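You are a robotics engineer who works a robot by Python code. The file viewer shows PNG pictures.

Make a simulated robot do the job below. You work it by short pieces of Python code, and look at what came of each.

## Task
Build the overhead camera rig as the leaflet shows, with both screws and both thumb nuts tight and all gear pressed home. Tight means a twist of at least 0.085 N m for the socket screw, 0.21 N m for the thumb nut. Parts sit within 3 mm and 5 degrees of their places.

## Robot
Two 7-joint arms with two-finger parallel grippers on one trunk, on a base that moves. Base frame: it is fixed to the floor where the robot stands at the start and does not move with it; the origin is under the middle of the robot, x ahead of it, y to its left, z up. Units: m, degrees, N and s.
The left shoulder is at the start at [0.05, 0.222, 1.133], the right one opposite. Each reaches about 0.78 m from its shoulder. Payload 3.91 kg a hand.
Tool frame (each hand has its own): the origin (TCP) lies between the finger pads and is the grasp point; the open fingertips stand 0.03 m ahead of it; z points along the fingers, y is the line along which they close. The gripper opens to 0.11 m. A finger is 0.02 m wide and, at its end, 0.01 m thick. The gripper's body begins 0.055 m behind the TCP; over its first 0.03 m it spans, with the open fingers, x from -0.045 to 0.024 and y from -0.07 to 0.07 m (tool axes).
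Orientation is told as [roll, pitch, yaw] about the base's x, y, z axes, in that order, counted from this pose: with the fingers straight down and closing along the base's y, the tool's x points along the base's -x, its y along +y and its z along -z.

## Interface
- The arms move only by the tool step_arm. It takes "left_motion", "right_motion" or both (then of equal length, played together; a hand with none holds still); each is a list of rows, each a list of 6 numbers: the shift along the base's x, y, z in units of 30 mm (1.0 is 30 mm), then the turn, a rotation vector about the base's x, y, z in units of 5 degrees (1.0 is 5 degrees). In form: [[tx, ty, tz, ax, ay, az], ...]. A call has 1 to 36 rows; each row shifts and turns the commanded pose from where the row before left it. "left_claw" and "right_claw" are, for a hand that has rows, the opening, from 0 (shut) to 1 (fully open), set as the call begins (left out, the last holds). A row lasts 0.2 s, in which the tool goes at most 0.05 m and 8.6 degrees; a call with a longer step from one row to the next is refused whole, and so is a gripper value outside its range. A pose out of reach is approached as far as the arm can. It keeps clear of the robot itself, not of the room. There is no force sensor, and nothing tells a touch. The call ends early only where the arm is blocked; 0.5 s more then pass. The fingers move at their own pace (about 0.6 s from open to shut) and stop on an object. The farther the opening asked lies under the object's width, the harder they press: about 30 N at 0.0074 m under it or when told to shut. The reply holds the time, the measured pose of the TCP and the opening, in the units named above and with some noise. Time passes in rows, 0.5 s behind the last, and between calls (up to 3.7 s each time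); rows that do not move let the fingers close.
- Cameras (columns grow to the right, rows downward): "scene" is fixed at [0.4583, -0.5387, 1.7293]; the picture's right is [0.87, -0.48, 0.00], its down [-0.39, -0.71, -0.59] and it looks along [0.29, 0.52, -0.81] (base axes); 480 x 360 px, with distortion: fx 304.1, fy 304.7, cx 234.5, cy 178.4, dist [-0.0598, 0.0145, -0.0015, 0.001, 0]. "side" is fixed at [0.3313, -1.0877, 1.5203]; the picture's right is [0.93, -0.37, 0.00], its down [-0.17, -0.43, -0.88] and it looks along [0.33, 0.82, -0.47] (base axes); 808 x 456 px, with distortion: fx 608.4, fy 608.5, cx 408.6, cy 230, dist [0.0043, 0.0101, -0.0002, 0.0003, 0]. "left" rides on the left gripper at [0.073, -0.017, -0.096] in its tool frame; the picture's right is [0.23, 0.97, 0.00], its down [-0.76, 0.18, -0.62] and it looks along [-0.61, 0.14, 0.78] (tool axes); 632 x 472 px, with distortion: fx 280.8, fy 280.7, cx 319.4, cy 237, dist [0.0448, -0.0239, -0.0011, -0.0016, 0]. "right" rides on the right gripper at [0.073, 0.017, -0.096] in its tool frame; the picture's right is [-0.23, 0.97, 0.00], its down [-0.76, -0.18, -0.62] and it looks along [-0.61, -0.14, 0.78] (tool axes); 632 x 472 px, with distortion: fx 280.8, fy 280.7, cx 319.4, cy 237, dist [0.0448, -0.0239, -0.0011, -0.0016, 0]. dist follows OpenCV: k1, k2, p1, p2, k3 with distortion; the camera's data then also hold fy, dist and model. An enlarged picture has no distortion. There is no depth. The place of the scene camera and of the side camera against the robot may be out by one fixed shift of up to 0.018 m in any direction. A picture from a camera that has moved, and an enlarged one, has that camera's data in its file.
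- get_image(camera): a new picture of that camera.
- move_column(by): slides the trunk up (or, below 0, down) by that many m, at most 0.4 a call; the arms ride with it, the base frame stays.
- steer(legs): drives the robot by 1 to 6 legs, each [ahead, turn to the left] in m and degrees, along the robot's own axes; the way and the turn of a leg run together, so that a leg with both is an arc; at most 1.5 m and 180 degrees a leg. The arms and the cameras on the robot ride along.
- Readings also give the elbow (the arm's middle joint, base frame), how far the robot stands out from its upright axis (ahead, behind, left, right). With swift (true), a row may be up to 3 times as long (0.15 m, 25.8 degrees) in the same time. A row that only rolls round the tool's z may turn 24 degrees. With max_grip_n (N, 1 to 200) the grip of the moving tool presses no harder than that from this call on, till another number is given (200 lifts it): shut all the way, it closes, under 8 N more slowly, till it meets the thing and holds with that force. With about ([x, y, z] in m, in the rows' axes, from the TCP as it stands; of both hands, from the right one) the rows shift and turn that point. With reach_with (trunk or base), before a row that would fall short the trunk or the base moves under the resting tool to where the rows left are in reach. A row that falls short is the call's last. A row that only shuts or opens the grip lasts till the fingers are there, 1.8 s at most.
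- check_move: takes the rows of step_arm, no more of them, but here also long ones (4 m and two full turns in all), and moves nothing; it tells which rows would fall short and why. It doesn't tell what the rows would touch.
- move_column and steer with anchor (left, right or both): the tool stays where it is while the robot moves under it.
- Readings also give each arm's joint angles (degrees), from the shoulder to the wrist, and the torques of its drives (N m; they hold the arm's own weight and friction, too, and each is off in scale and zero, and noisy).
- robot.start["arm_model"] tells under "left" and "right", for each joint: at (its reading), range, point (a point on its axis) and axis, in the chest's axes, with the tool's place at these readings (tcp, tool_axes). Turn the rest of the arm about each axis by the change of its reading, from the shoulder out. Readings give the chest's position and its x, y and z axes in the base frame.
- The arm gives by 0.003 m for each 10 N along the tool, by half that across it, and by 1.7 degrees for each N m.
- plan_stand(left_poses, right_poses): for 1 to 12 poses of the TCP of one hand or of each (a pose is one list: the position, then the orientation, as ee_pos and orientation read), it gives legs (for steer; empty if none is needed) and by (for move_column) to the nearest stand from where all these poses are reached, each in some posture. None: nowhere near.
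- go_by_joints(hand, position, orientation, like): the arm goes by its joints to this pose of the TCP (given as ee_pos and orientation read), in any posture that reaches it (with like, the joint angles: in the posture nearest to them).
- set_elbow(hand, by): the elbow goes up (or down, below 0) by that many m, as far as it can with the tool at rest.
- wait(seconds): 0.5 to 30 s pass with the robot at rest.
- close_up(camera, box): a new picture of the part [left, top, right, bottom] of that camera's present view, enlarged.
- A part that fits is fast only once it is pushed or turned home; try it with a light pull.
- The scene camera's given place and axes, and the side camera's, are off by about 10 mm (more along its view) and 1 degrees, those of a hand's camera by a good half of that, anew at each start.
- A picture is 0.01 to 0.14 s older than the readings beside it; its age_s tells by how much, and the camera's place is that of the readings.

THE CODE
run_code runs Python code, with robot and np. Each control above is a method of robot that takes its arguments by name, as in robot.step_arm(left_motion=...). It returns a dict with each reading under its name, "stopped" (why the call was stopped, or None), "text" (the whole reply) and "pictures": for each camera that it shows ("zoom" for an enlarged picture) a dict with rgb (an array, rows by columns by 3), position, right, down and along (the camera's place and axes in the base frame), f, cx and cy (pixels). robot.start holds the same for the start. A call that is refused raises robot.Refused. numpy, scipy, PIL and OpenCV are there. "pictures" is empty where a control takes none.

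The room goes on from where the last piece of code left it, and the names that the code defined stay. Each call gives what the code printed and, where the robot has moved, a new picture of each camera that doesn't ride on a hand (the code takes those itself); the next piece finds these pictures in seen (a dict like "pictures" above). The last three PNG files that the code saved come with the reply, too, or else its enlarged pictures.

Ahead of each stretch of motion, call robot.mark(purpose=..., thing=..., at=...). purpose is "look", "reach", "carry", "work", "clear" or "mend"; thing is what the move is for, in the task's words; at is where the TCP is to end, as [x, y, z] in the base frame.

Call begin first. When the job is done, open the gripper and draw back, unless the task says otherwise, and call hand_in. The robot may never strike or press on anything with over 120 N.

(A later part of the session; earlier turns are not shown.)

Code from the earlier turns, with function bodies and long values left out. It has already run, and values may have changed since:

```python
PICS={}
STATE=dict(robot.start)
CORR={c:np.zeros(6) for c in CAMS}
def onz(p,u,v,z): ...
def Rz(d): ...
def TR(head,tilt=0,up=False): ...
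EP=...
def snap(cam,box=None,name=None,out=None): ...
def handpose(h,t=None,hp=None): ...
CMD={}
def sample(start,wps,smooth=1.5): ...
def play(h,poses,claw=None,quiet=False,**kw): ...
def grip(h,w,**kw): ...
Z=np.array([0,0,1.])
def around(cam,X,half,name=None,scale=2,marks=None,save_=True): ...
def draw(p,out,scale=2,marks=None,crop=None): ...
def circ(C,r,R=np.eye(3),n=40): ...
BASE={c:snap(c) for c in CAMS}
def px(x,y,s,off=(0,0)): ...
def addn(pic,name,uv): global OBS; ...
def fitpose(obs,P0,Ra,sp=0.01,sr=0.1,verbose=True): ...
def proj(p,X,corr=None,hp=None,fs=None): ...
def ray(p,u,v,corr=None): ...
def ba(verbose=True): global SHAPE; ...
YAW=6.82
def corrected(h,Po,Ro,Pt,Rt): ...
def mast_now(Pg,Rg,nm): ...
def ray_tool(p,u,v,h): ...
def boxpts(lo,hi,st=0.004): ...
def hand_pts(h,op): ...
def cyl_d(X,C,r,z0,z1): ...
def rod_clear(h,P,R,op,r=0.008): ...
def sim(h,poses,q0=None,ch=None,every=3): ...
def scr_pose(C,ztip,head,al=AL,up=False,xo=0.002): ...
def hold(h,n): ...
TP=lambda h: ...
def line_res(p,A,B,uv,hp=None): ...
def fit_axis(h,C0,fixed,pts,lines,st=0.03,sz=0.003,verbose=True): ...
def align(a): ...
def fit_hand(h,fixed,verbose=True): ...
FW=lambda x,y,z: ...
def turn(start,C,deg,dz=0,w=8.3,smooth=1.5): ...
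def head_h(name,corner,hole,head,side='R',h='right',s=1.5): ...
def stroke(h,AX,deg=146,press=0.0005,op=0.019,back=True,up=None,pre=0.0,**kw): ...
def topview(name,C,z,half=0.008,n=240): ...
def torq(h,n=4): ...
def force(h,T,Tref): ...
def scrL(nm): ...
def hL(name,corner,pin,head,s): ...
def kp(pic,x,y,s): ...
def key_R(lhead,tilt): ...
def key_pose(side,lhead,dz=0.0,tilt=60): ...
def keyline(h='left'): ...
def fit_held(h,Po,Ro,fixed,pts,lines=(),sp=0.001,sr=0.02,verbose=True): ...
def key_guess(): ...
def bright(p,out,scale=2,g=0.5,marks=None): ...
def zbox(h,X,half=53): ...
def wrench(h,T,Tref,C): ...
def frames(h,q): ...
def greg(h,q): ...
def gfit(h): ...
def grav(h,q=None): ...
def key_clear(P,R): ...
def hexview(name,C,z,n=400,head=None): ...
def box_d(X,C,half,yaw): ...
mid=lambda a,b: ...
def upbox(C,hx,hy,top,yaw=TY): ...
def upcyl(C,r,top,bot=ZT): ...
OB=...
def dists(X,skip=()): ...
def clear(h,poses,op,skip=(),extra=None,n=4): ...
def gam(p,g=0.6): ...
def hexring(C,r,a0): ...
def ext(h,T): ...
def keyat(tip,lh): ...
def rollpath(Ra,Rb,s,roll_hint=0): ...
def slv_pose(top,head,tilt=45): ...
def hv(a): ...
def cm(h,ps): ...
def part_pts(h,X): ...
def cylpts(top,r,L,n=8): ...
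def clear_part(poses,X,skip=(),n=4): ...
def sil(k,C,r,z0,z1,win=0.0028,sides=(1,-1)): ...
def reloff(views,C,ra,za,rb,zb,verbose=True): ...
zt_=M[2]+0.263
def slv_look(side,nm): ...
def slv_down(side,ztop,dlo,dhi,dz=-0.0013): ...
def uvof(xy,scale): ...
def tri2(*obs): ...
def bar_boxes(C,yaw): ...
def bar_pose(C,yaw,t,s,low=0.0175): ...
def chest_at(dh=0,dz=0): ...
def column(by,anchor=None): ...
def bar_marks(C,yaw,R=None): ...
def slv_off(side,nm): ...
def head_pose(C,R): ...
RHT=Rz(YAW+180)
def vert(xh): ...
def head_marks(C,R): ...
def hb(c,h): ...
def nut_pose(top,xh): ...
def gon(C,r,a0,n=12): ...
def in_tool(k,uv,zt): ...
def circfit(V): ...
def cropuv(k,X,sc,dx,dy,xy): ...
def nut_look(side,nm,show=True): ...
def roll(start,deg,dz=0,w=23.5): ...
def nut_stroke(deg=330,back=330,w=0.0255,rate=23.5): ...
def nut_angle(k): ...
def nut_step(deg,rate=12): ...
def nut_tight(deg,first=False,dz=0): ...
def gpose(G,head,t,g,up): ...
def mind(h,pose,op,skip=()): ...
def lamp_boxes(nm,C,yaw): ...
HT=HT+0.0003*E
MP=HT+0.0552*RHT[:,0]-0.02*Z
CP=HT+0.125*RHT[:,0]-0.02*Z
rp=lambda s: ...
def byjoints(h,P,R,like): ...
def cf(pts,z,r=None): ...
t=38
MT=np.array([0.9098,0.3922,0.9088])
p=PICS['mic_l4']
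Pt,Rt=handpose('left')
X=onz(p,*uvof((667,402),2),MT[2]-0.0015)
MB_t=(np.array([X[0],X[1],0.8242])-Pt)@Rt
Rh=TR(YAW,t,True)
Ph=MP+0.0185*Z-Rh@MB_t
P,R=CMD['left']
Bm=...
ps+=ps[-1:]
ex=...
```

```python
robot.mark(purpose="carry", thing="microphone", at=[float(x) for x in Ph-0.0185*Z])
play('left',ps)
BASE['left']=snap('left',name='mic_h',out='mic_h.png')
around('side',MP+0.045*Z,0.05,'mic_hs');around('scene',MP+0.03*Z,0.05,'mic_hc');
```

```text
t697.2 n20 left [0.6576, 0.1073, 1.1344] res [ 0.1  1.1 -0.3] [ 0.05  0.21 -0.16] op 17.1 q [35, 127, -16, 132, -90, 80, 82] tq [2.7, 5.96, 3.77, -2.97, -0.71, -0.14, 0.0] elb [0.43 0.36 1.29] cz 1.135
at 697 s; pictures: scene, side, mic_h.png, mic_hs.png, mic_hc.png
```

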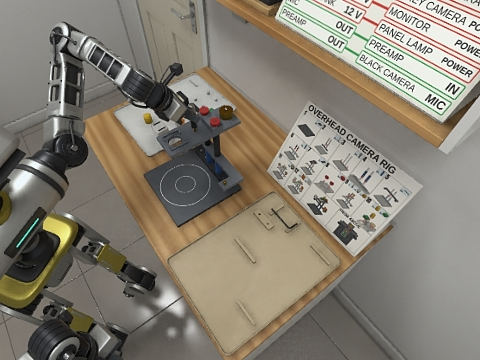

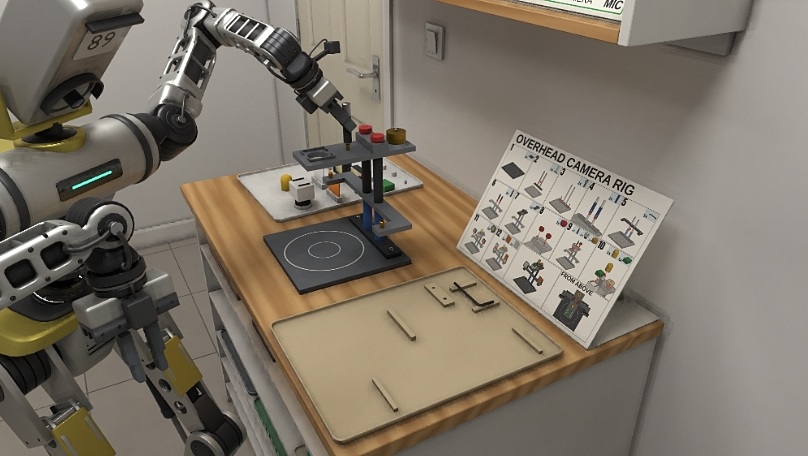

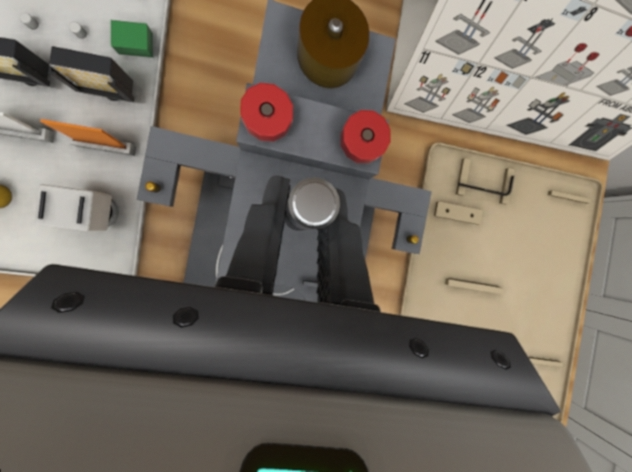

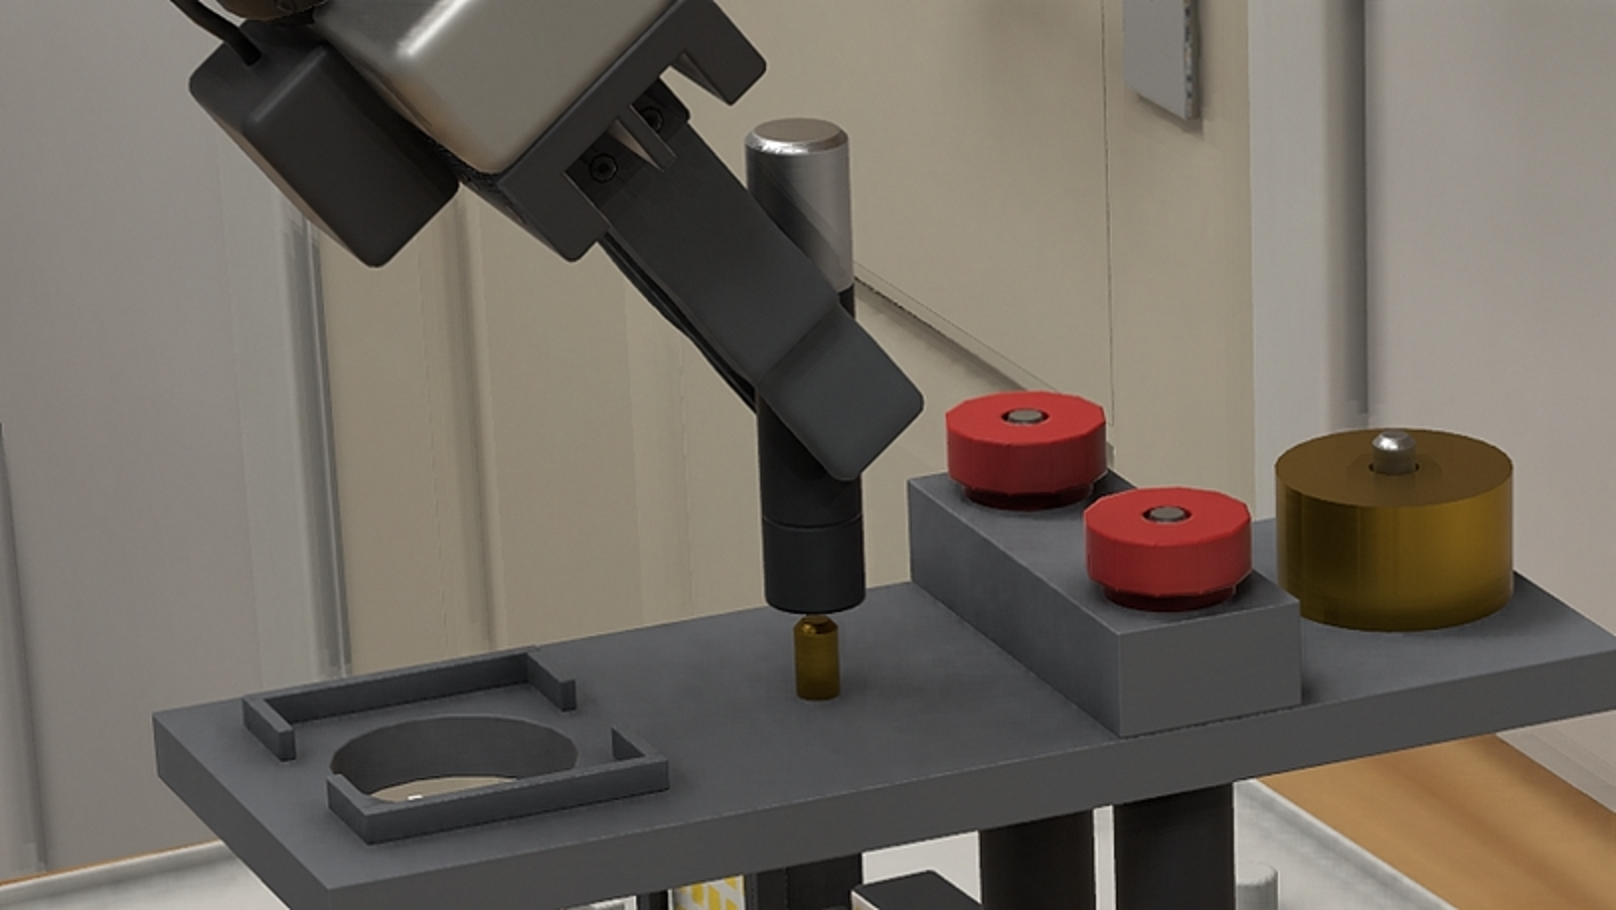

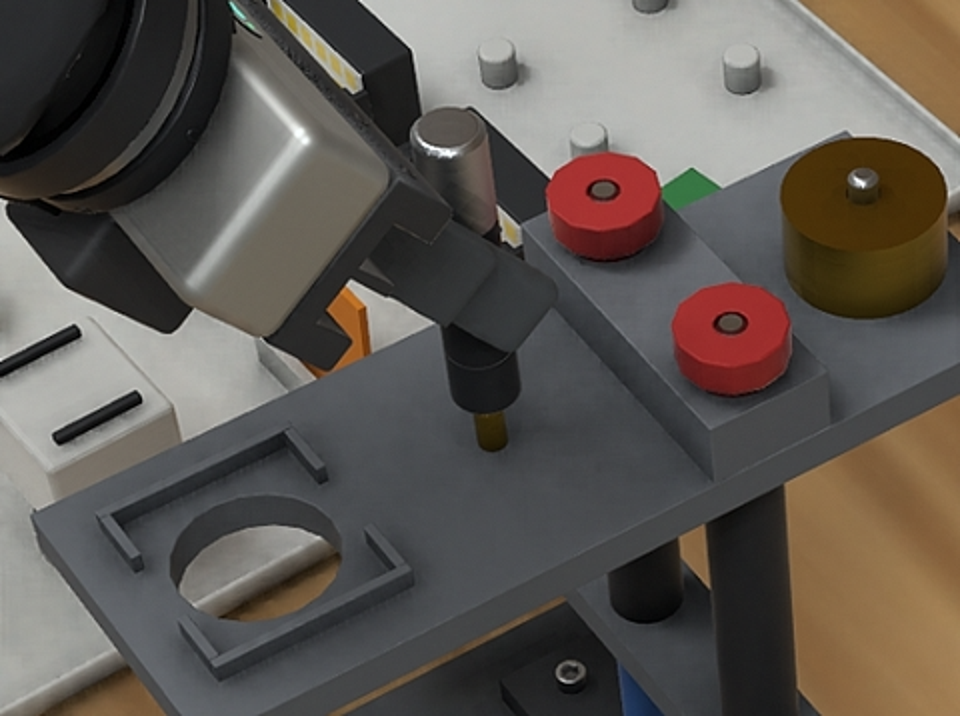

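```python
SL,SR=OB['nutL'][1],OB['nutR'][1];print(SL,SR)
p=snap('left',[235,80,395,240],name='mic_hz');print(p['rgb'].shape)
Pt,Rt=handpose('left');MBw=Pt+Rt@MB_t;print((MBw-MP)*1000)
bright(p,'mic_hz.png',2,0.7,[circ([SL[0],SL[1],zt_],0.003),circ([SR[0],SR[1],zt_],0.003),circ(MBw+0.0831*Z,0.009)]+list(head_marks(HT,RHT)))
for k in ['mic_hs','mic_hc']:
    u,o,r=sil(k,MP,0.009,MP[2]+0.020,MP[2]+0.030); _,o2,r2=sil(k,MP,0.004,MP[2]+0.002,MP[2]+0.008,win=0.0015)
    print(k,np.round(u,2),o*1000,r*2000,o2*1000,r2*2000)
print(sil('mic_hs',MP,0.009,MP[2]+0.092,MP[2]+0.099))
```

```text
[0.7192 0.144  0.8314] [0.7263 0.0844 0.8314]
(472, 632, 3)
[-0.0535  1.1081 18.1683]
mic_hs [ 0.96 -0.27  0.  ] -0.3500000000000751 17.79999999999989 -0.6500000000000351 7.799999999999953
mic_hc [ 0.95 -0.31  0.  ] -0.17500000000007526 17.74999999999989 -0.500000000000036 7.699999999999953
(array([ 0.9637, -0.267 ,  0.    ]), np.float64(0.00017499999999992348), np.float64(0.008874999999999947))
at 697 s; pictures: mic_hz.png
```

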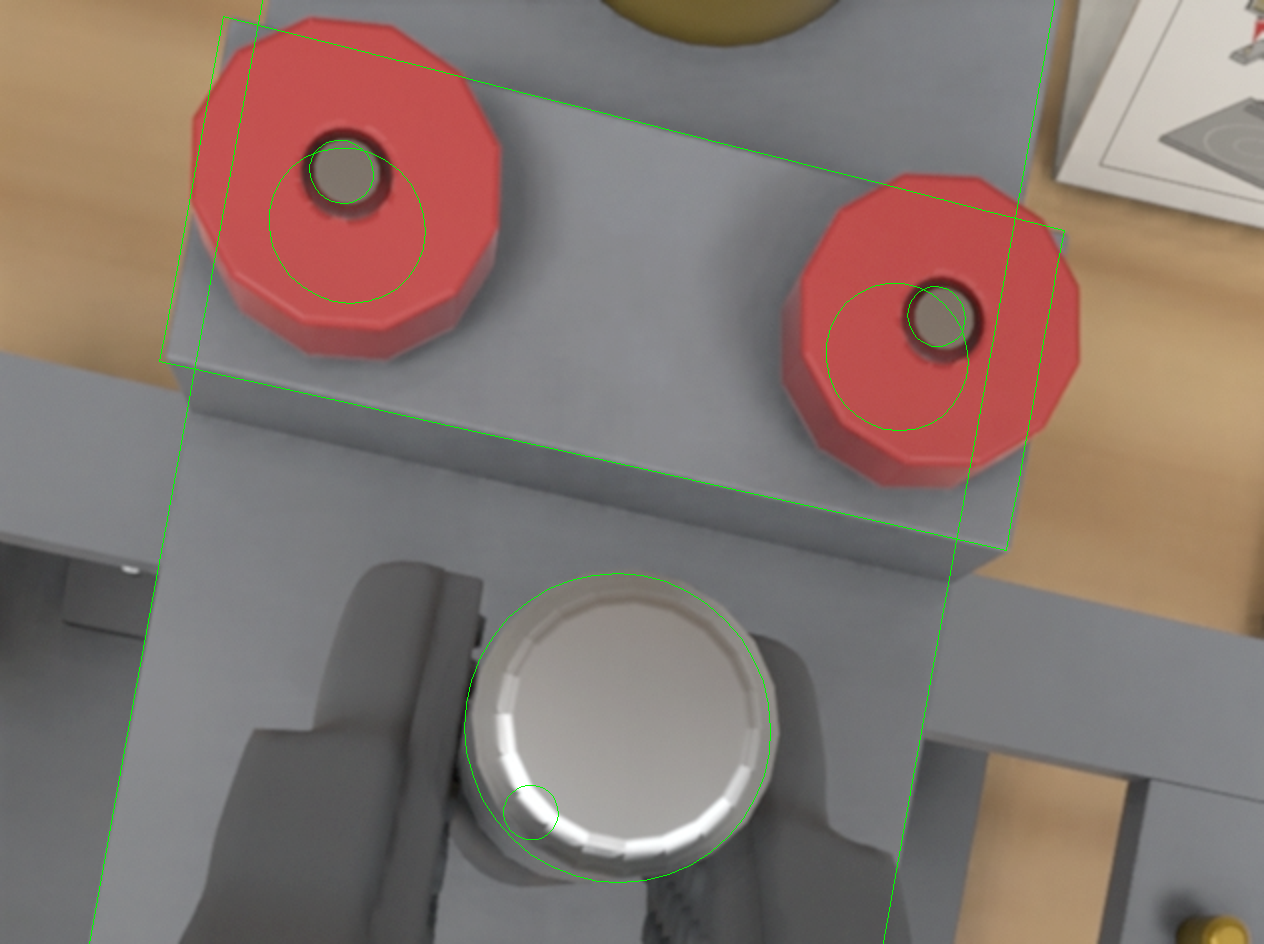

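```python
E0=ext('left',STATE['left_joint torques'])
P,R=CMD['left'];P1=P+np.array([-0.0006,-0.0012,-0.001])
ps=sample(CMD['left'],[(P1,R,1.5),(P1-0.007*Z,R,2.5),(P1-0.013*Z,R,4)])
play('left',ps)
force('left',ext('left',STATE['left_joint torques']),E0)
around('side',MP+0.045*Z,0.05,'mic_s5',marks=[circ(MP,0.009),circ(MP+0.0831*Z,0.009)]);
```

```text
t698.8 n7 left [0.6575, 0.1061, 1.1199] res [ 0.6  1.1 -0.8] [0.29 0.24 0.13] op 17.1 q [34, 126, -18, 133, -92, 79, 84] tq [1.68, 5.39, 4.15, -2.67, -0.36, -0.41, 0.03] elb [0.44 0.36 1.29] cz 1.135
force of the hand [-0.3 -1.7 -1.1]
at 699 s; pictures: scene, side, mic_s5.png
```

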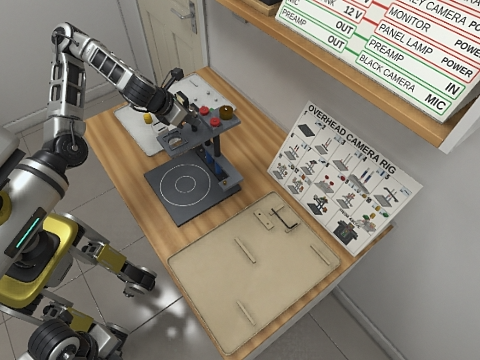

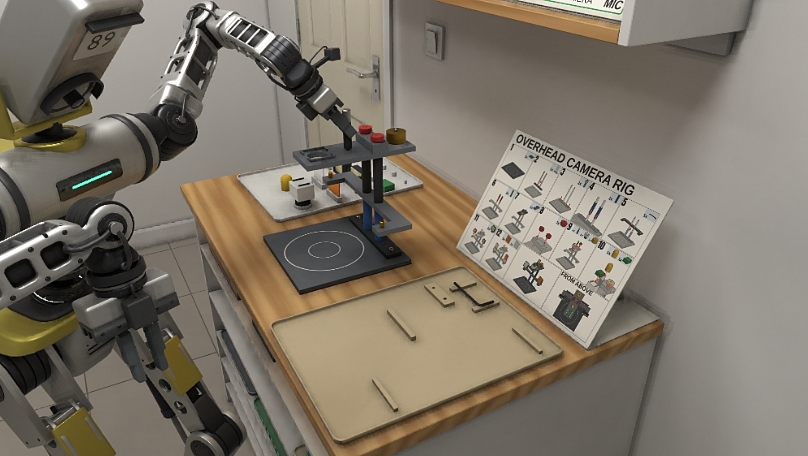

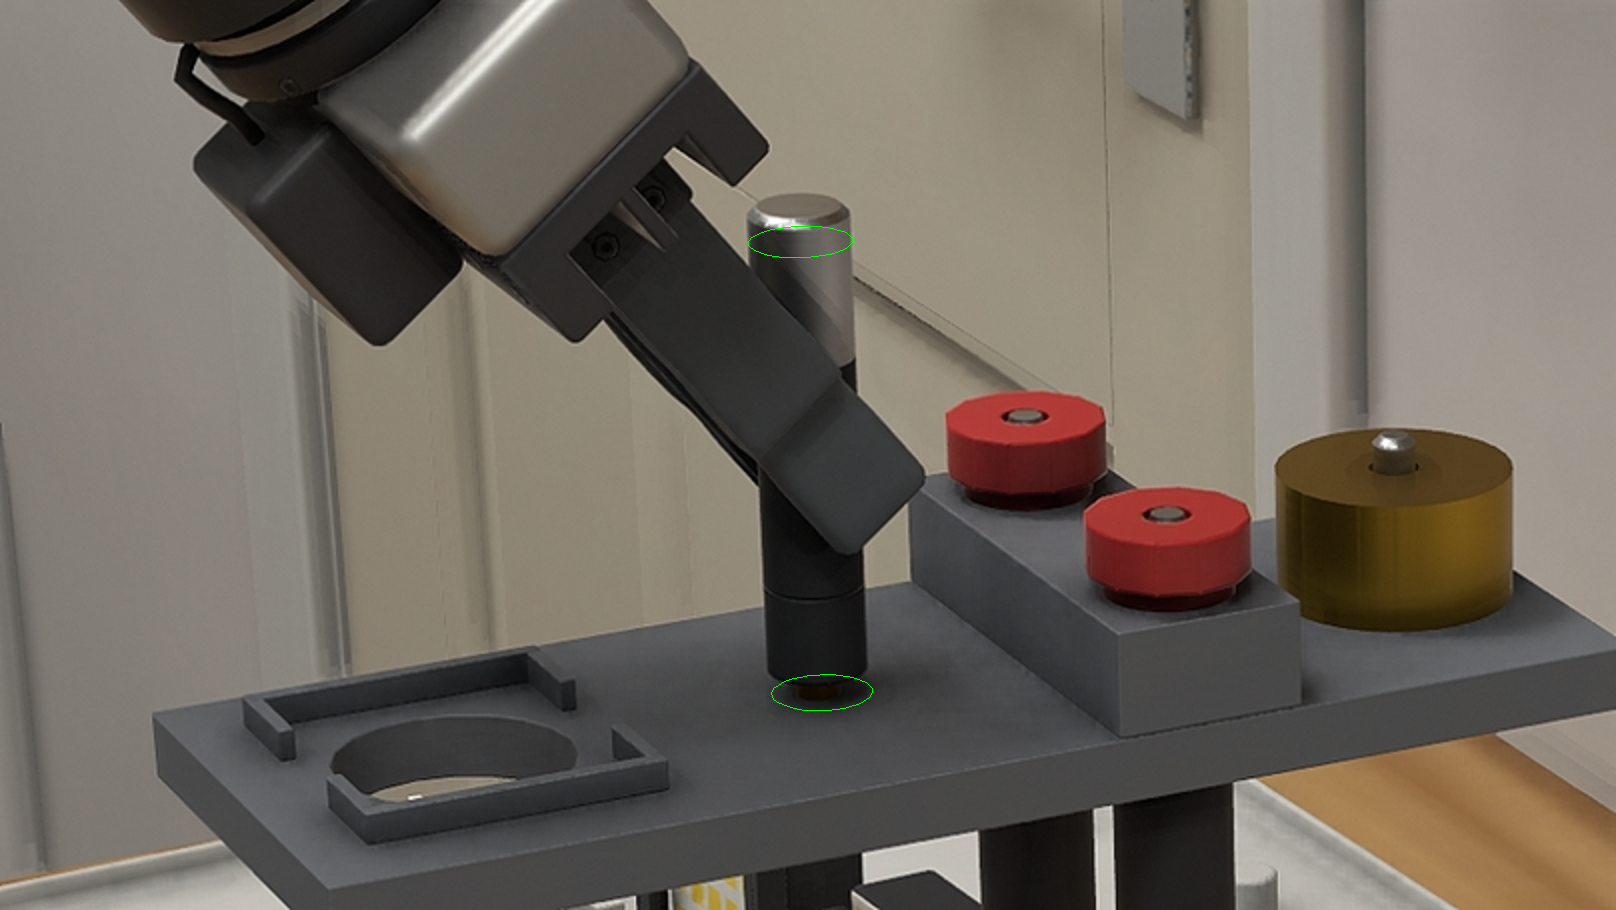

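```python
robot.mark(purpose="work", thing="microphone", at=[float(x) for x in CMD['left'][0]-0.005*Z])
P,R=CMD['left']
play('left',[(P-d*Z,R) for d in (0.002,0.004,0.006)])
force('left',ext('left',STATE['left_joint torques']),E0)
around('side',MP+0.045*Z,0.05,'mic_s6',marks=[circ(MP,0.009),circ(MP+0.0831*Z,0.009)]);
P,R=CMD['left']
play('left',[(P-d*Z,R) for d in (0.002,0.004,0.006)])
force('left',ext('left',STATE['left_joint torques']),E0)
around('side',MP+0.045*Z,0.05,'mic_s7',marks=[circ(MP,0.009),circ(MP+0.0831*Z,0.009)]);
```

```text
t699.6 n3 left [0.6579, 0.1061, 1.117] res [1.  1.1 2.3] [0.08 0.01 0.24] op 17.1 q [34, 126, -19, 134, -93, 78, 85] tq [1.21, 4.97, 2.7, -1.43, 0.08, -0.62, 0.05] elb [0.44 0.36 1.29] cz 1.1351
force of the hand [-0.3 -2.5 -5.2]
t700.4 n3 left [0.6578, 0.106, 1.1168] res [0.9 1.  8.1] [-0.01 -0.61  0.12] op 17.1 q [34, 126, -19, 134, -94, 78, 86] tq [-1.47, 2.9, -0.09, 0.83, 1.64, -0.61, 0.02] elb [0.44 0.36 1.29] cz 1.134
force of the hand [ -1.7  -3.1 -15. ]
at 700 s; pictures: scene, side, mic_s6.png, mic_s7.png
```

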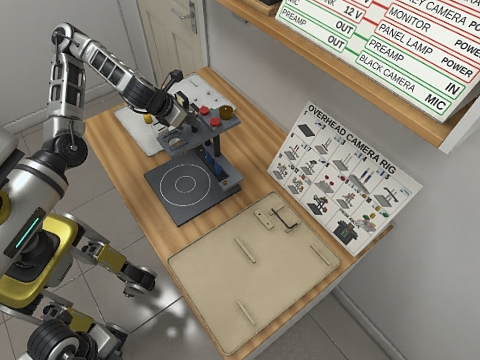

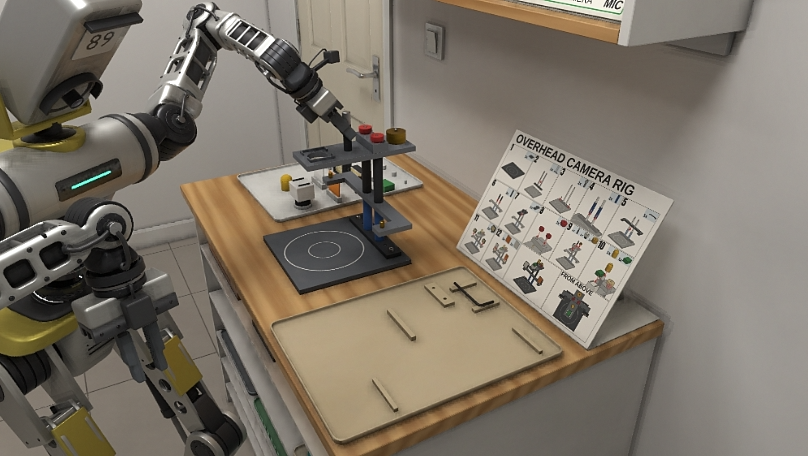

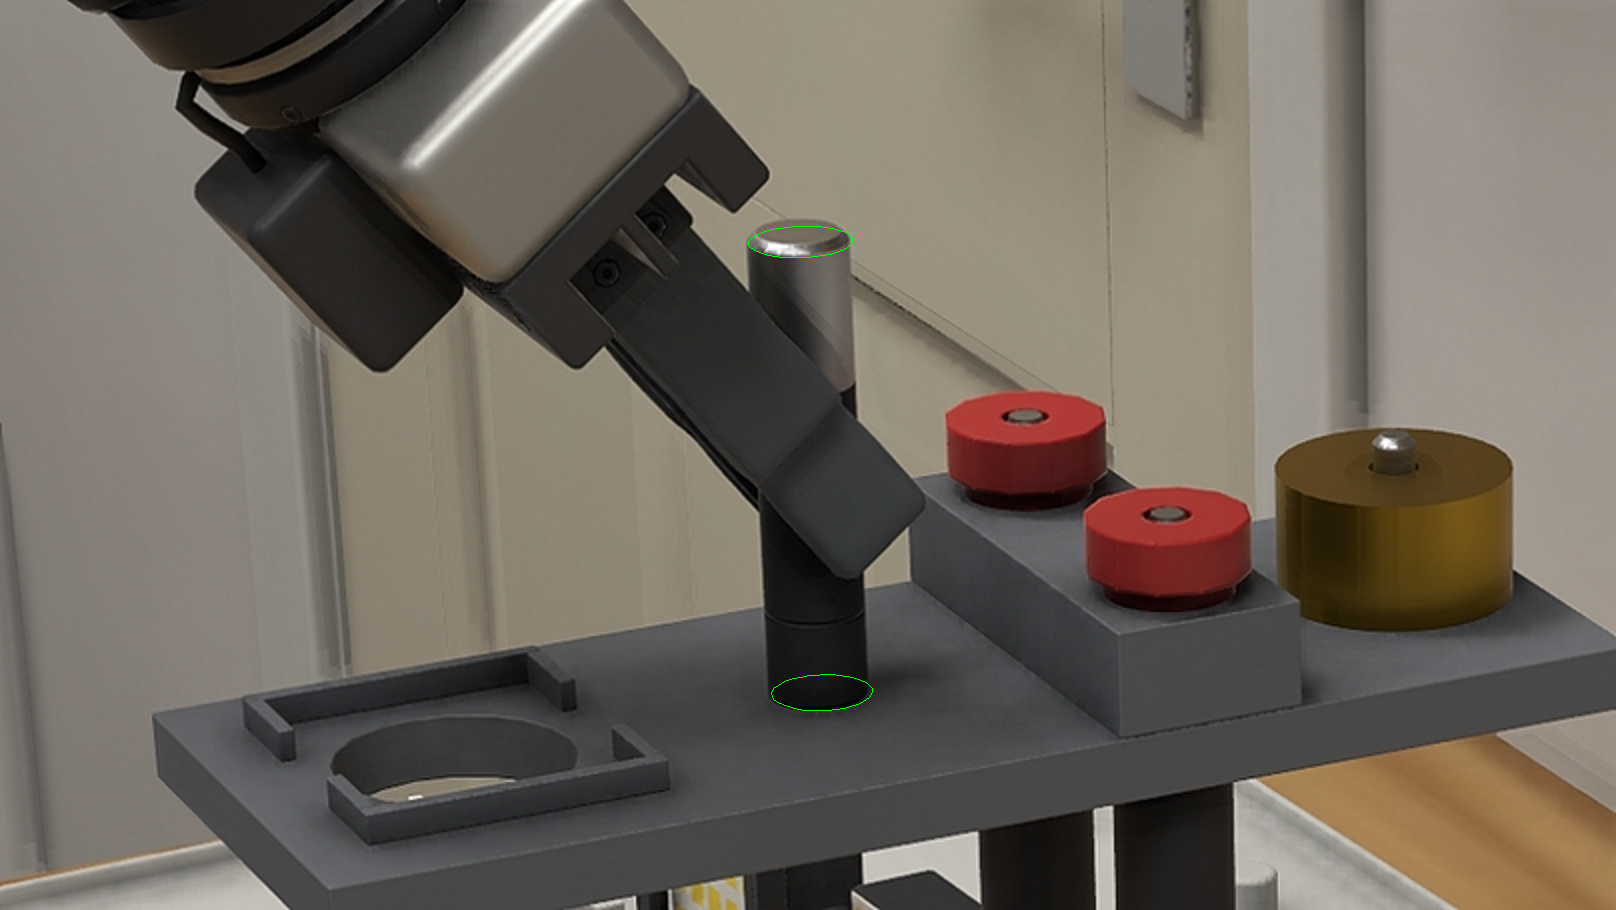

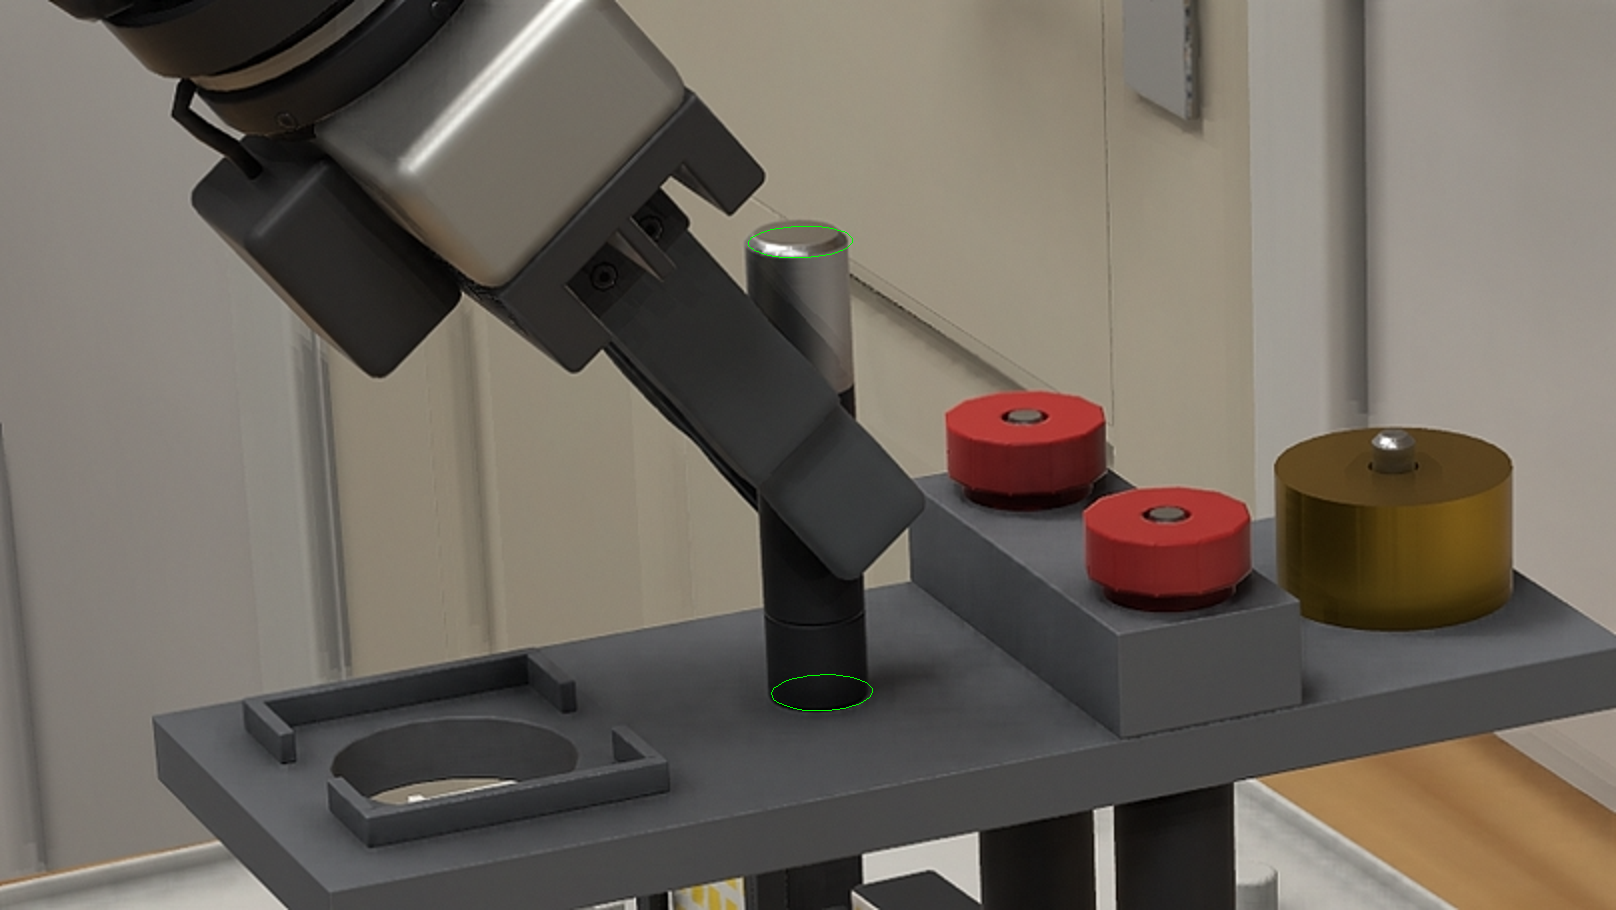

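```python
P,R=CMD['left']
play('left',[(P+d*Z,R) for d in (0.004,0.0075,0.010,0.0115)])
force('left',ext('left',STATE['left_joint torques']),E0)
around('side',MP+0.045*Z,0.05,'mic_s8',marks=[circ(MP,0.009),circ(MP+0.0831*Z,0.009)]);
```

```text
t701.4 n4 left [0.6581, 0.106, 1.1172] res [ 1.2  1.  -3. ] [-0.04  0.3   0.18] op 17.1 q [34, 126, -19, 134, -93, 79, 85] tq [3.39, 6.42, 6.18, -4.16, -1.32, -0.67, -0.16] elb [0.44 0.36 1.29] cz 1.1346
force of the hand [ 0.9 -2.4  5.1]
at 701 s; pictures: scene, side, mic_s8.png
```

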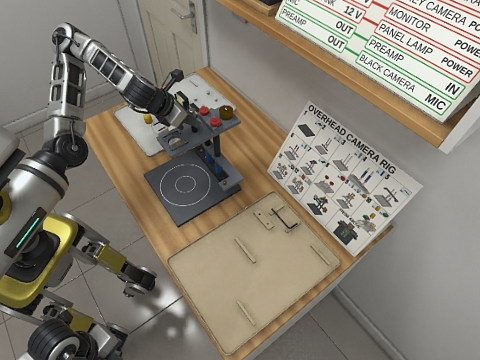

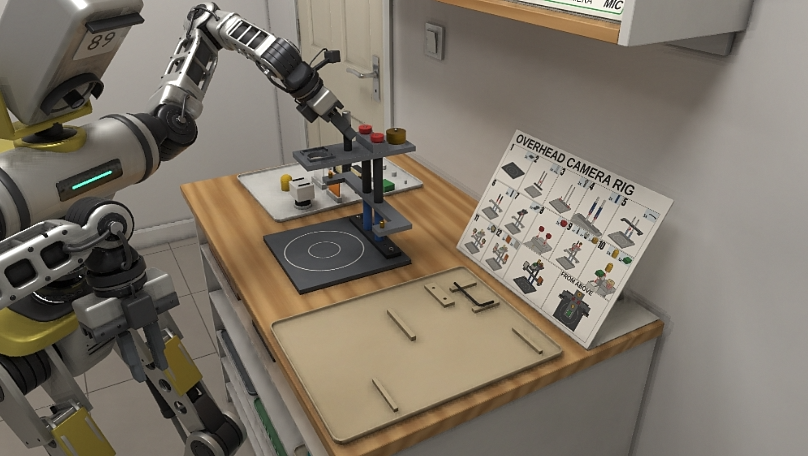

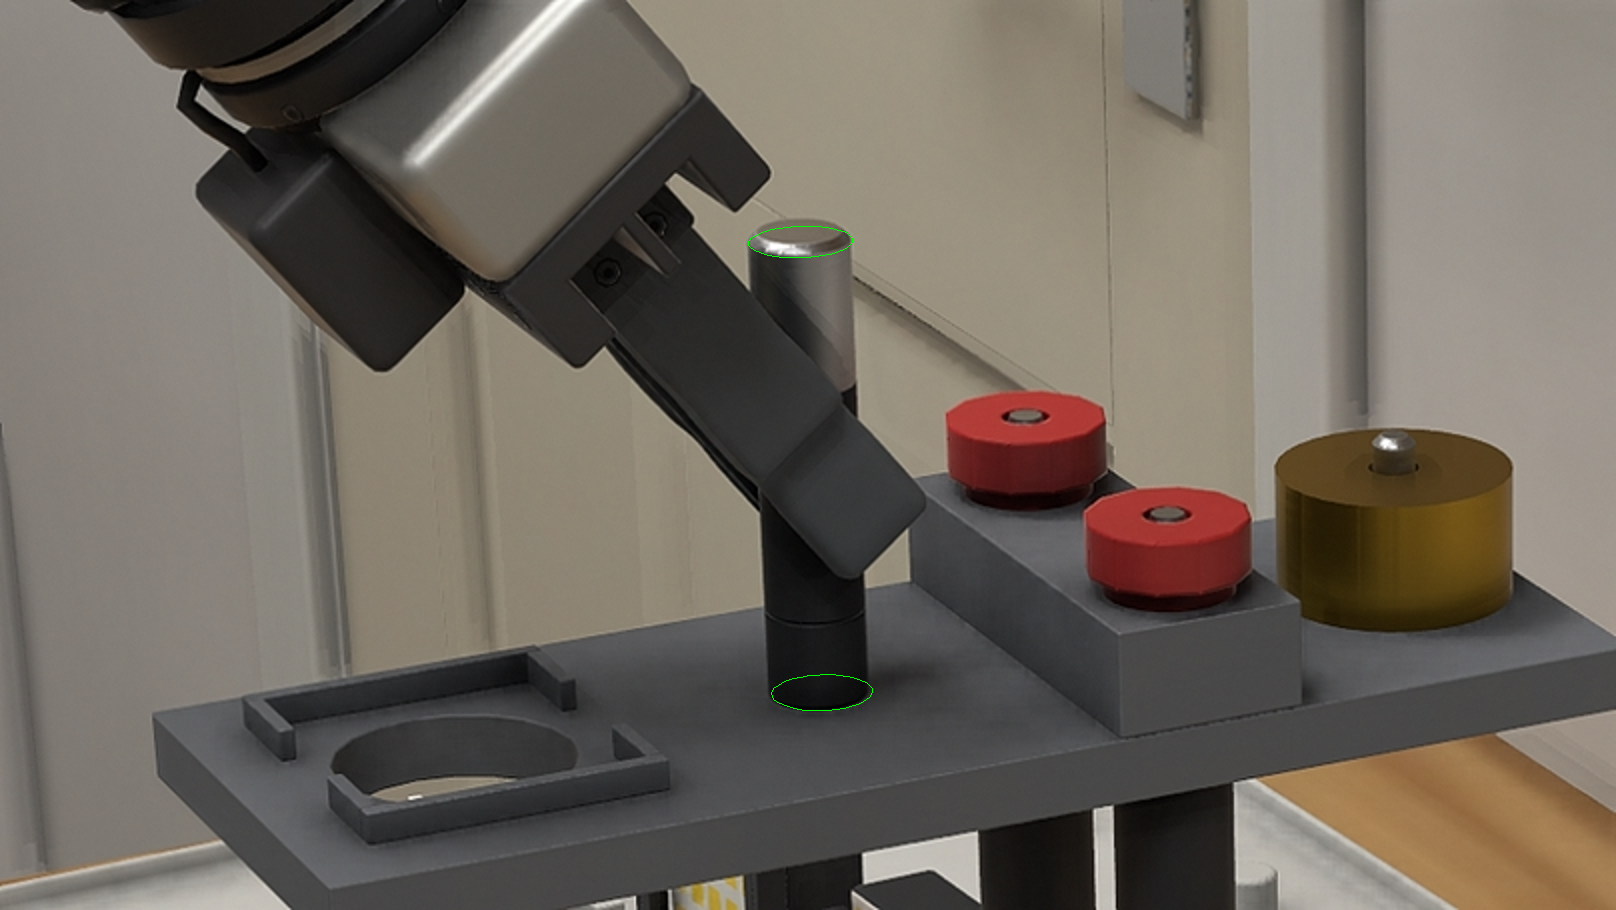

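```python
OB['mic']=upcyl(MP,0.009,MP[2]+0.0846,MP[2])
BASE['left']=snap('left',name='mic_h2')
Cc=np.array([0.607,0.355,0.865])
around('left',Cc,0.06,'cam_l');around('side',Cc,0.05,'cam_s');around('scene',Cc,0.05,'cam_c');
```

```text
at 701 s; pictures: cam_l.png, cam_s.png, cam_c.png
```

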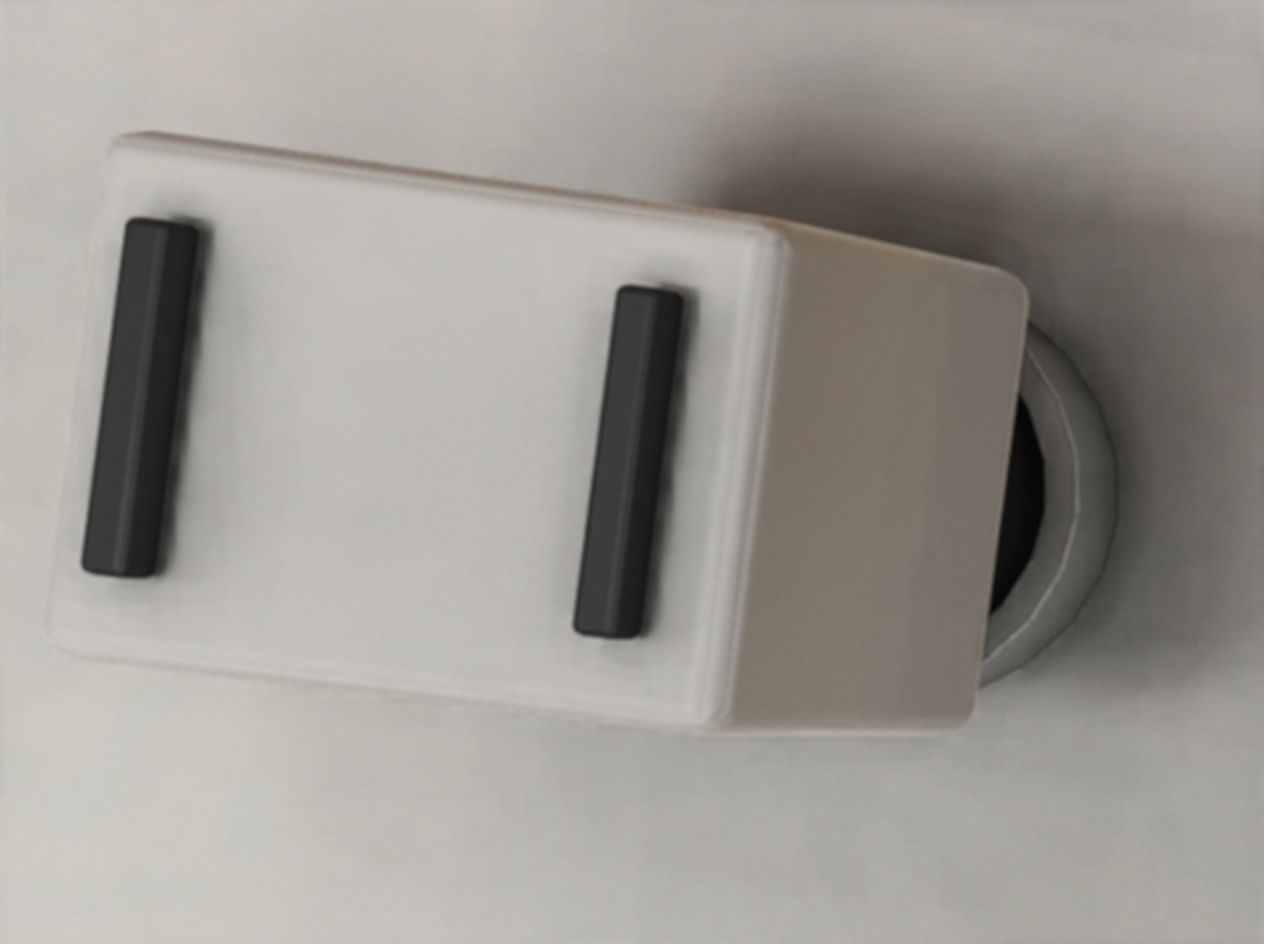

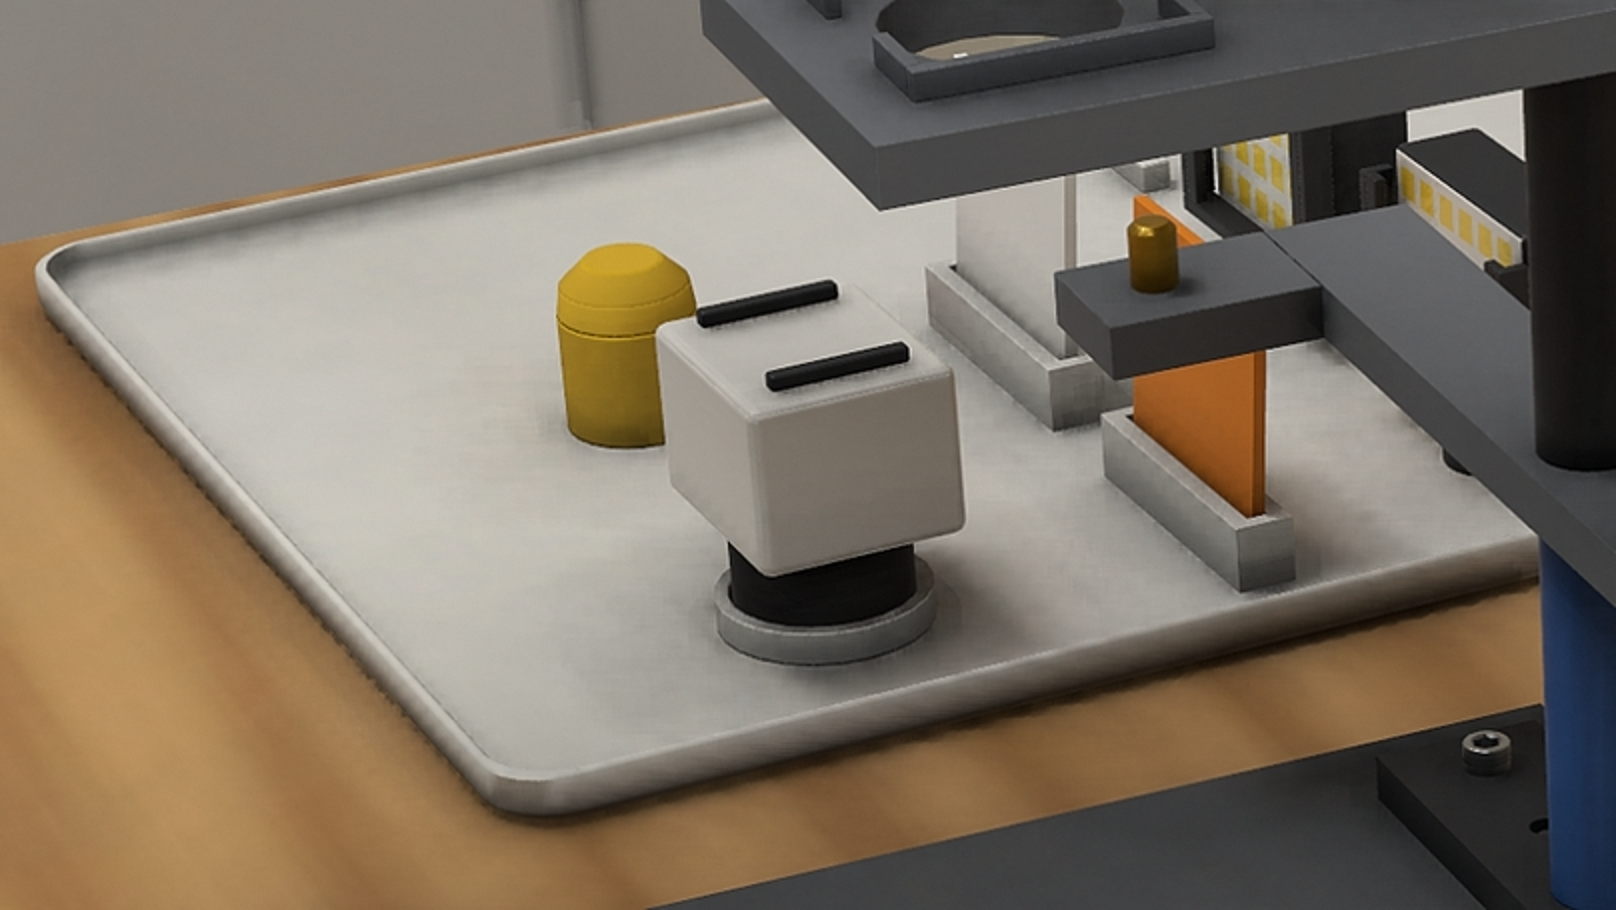

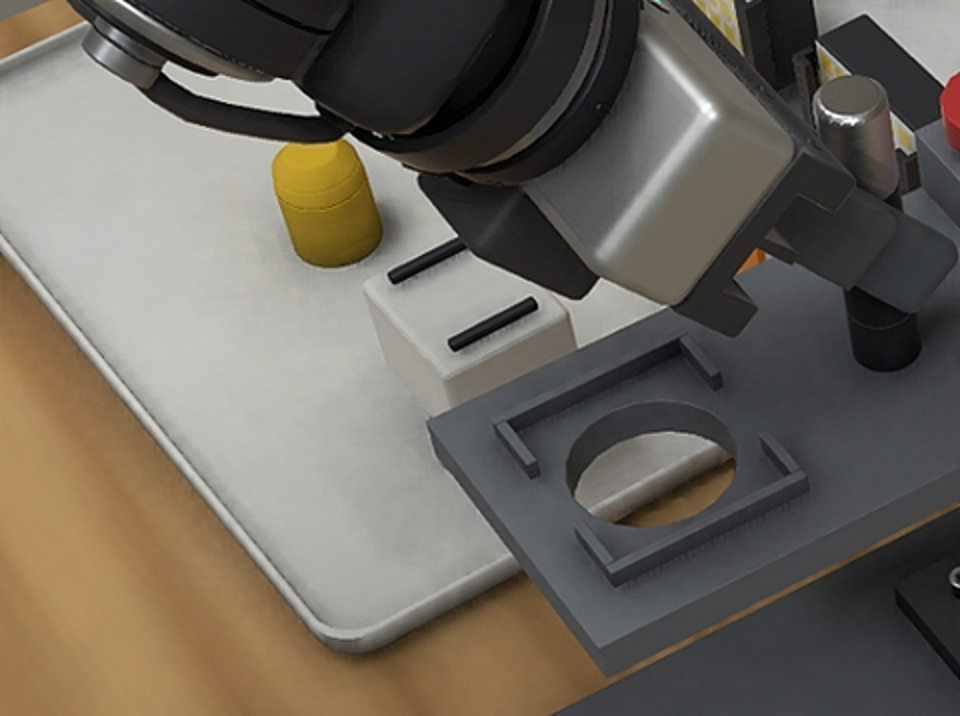

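```python
R1=[tri2(('cam_l',(146,220),2),('cam_s',(832,284),2)),tri2(('cam_l',(99,571),2),('cam_s',(699,313),2),('cam_c',(391,275),2)),
tri2(('cam_l',(634,288),2),('cam_s',(903,346),2),('cam_c',(532,300),2)),tri2(('cam_l',(591,633),2),('cam_s',(769,376),2),('cam_c',(453,343),2))]
for X,e in R1: print(np.round(X,4),round(e*1000,2))
Xs=np.array([x for x,e in R1]);c=Xs.mean(0);d=(Xs[0]-Xs[1]+Xs[2]-Xs[3])/2;w=(Xs[0]+Xs[1]-Xs[2]-Xs[3])/2
print(c,np.linalg.norm(d),np.degrees(np.arctan2(d[1],d[0])),np.linalg.norm(w),np.degrees(np.arctan2(w[1],w[0])))
for nm,o in [('top NR',(('cam_l',(728,730),2),('cam_s',(752,417),2),('cam_c',(445,380),2))),('top FR',(('cam_l',(788,222),2),('cam_s',(955,372),2),('cam_c',(570,316),2))),('bot NR',(('cam_l',(975,730),2),('cam_s',(766,579),2))),('bot FR',(('cam_l',(1030,275),2),('cam_s',(967,532),2))),('top NL',(('cam_l',(42,645),2),('cam_s',(654,323),2),('cam_c',(361,284),2)))]:
    X,e=tri2(*o);print(nm,np.round(X,4),round(e*1000,2),np.round((X-c)@Rz(np.degrees(np.arctan2(d[1],d[0])))*1000,1))
print(sil('cam_s',c,0.021,0.836,0.84),sil('cam_s',c,0.0255,0.826,0.83,win=0.004))
```

```text
[0.6198 0.3811 0.8924] 0.21
[0.5892 0.3755 0.8929] 0.29
[0.6263 0.3425 0.8925] 0.37
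[0.5961 0.3363 0.8932] 0.46
[0.6078 0.3588 0.8928] 0.03101018737173426 11.079474267157533 0.03946814555687 99.79362045506355
top NR [0.5896 0.3262 0.8887] 0.43 [-24.2 -28.5  -4. ]
top FR [0.6357 0.335  0.8879] 0.48 [ 22.7 -28.8  -4.9]
bot NR [0.5896 0.3269 0.8505] 0.11 [-24.  -27.9 -42.3]
bot FR [0.6358 0.3358 0.8497] 0.23 [ 23. -28. -43.]
top NL [0.5802 0.3805 0.8894] 0.45 [-23.   26.6  -3.4]
(array([ 0.983 , -0.1838,  0.    ]), np.float64(0.0008500000000007321), np.float64(0.020750000000000594)) (array([ 0.983 , -0.1838,  0.    ]), np.float64(0.0027000000000009516), np.float64(0.025550000000000732))
at 701 s; pictures: none, as the robot has not moved
```

```python
def rect(a,b,z,n=8):
    c=[(a,b),(a,-b),(-a,-b),(-a,b),(a,b)]
    return np.vstack([np.linspace((*c[i],z),(*c[i+1],z),n) for i in range(4)])
def cam_marks(C,R,a=0.024,b=0.028,h=0.040,L=0.026):
    "C: centre of the body's top"
    m=[rect(a,b,0),rect(a,b,-h),rect(0.016,0.002,0.004)+[0,0.0197,0],rect(0.016,0.002,0.004)-[0,0.0197,0],circ([0,0,-h-L],0.021),circ([0,0,-h],0.021)]
    m+=[np.array([(sx*a,sy*b,0),(sx*a,sy*b,-h)]) for sx in(1,-1) for sy in(1,-1)]
    return [x@R.T+C for x in m]
CT=np.array([0.6078,0.3585,0.8893]);CY=10.6
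for k in ['cam_l','cam_s']: draw(PICS[k],k+'.png',2,cam_marks(CT,Rz(CY)))
fr=[rect(0.0275,0.031,0.006),rect(0.0245,0.028,0.006),circ([0,0,0],0.022)]
draw(PICS['mic_s8'],'fr.png',4,[x@Rz(YAW).T+CP for x in fr],crop=(50,280,400,455))
```

```text
at 701 s; pictures: cam_l.png, cam_s.png, fr.png
```

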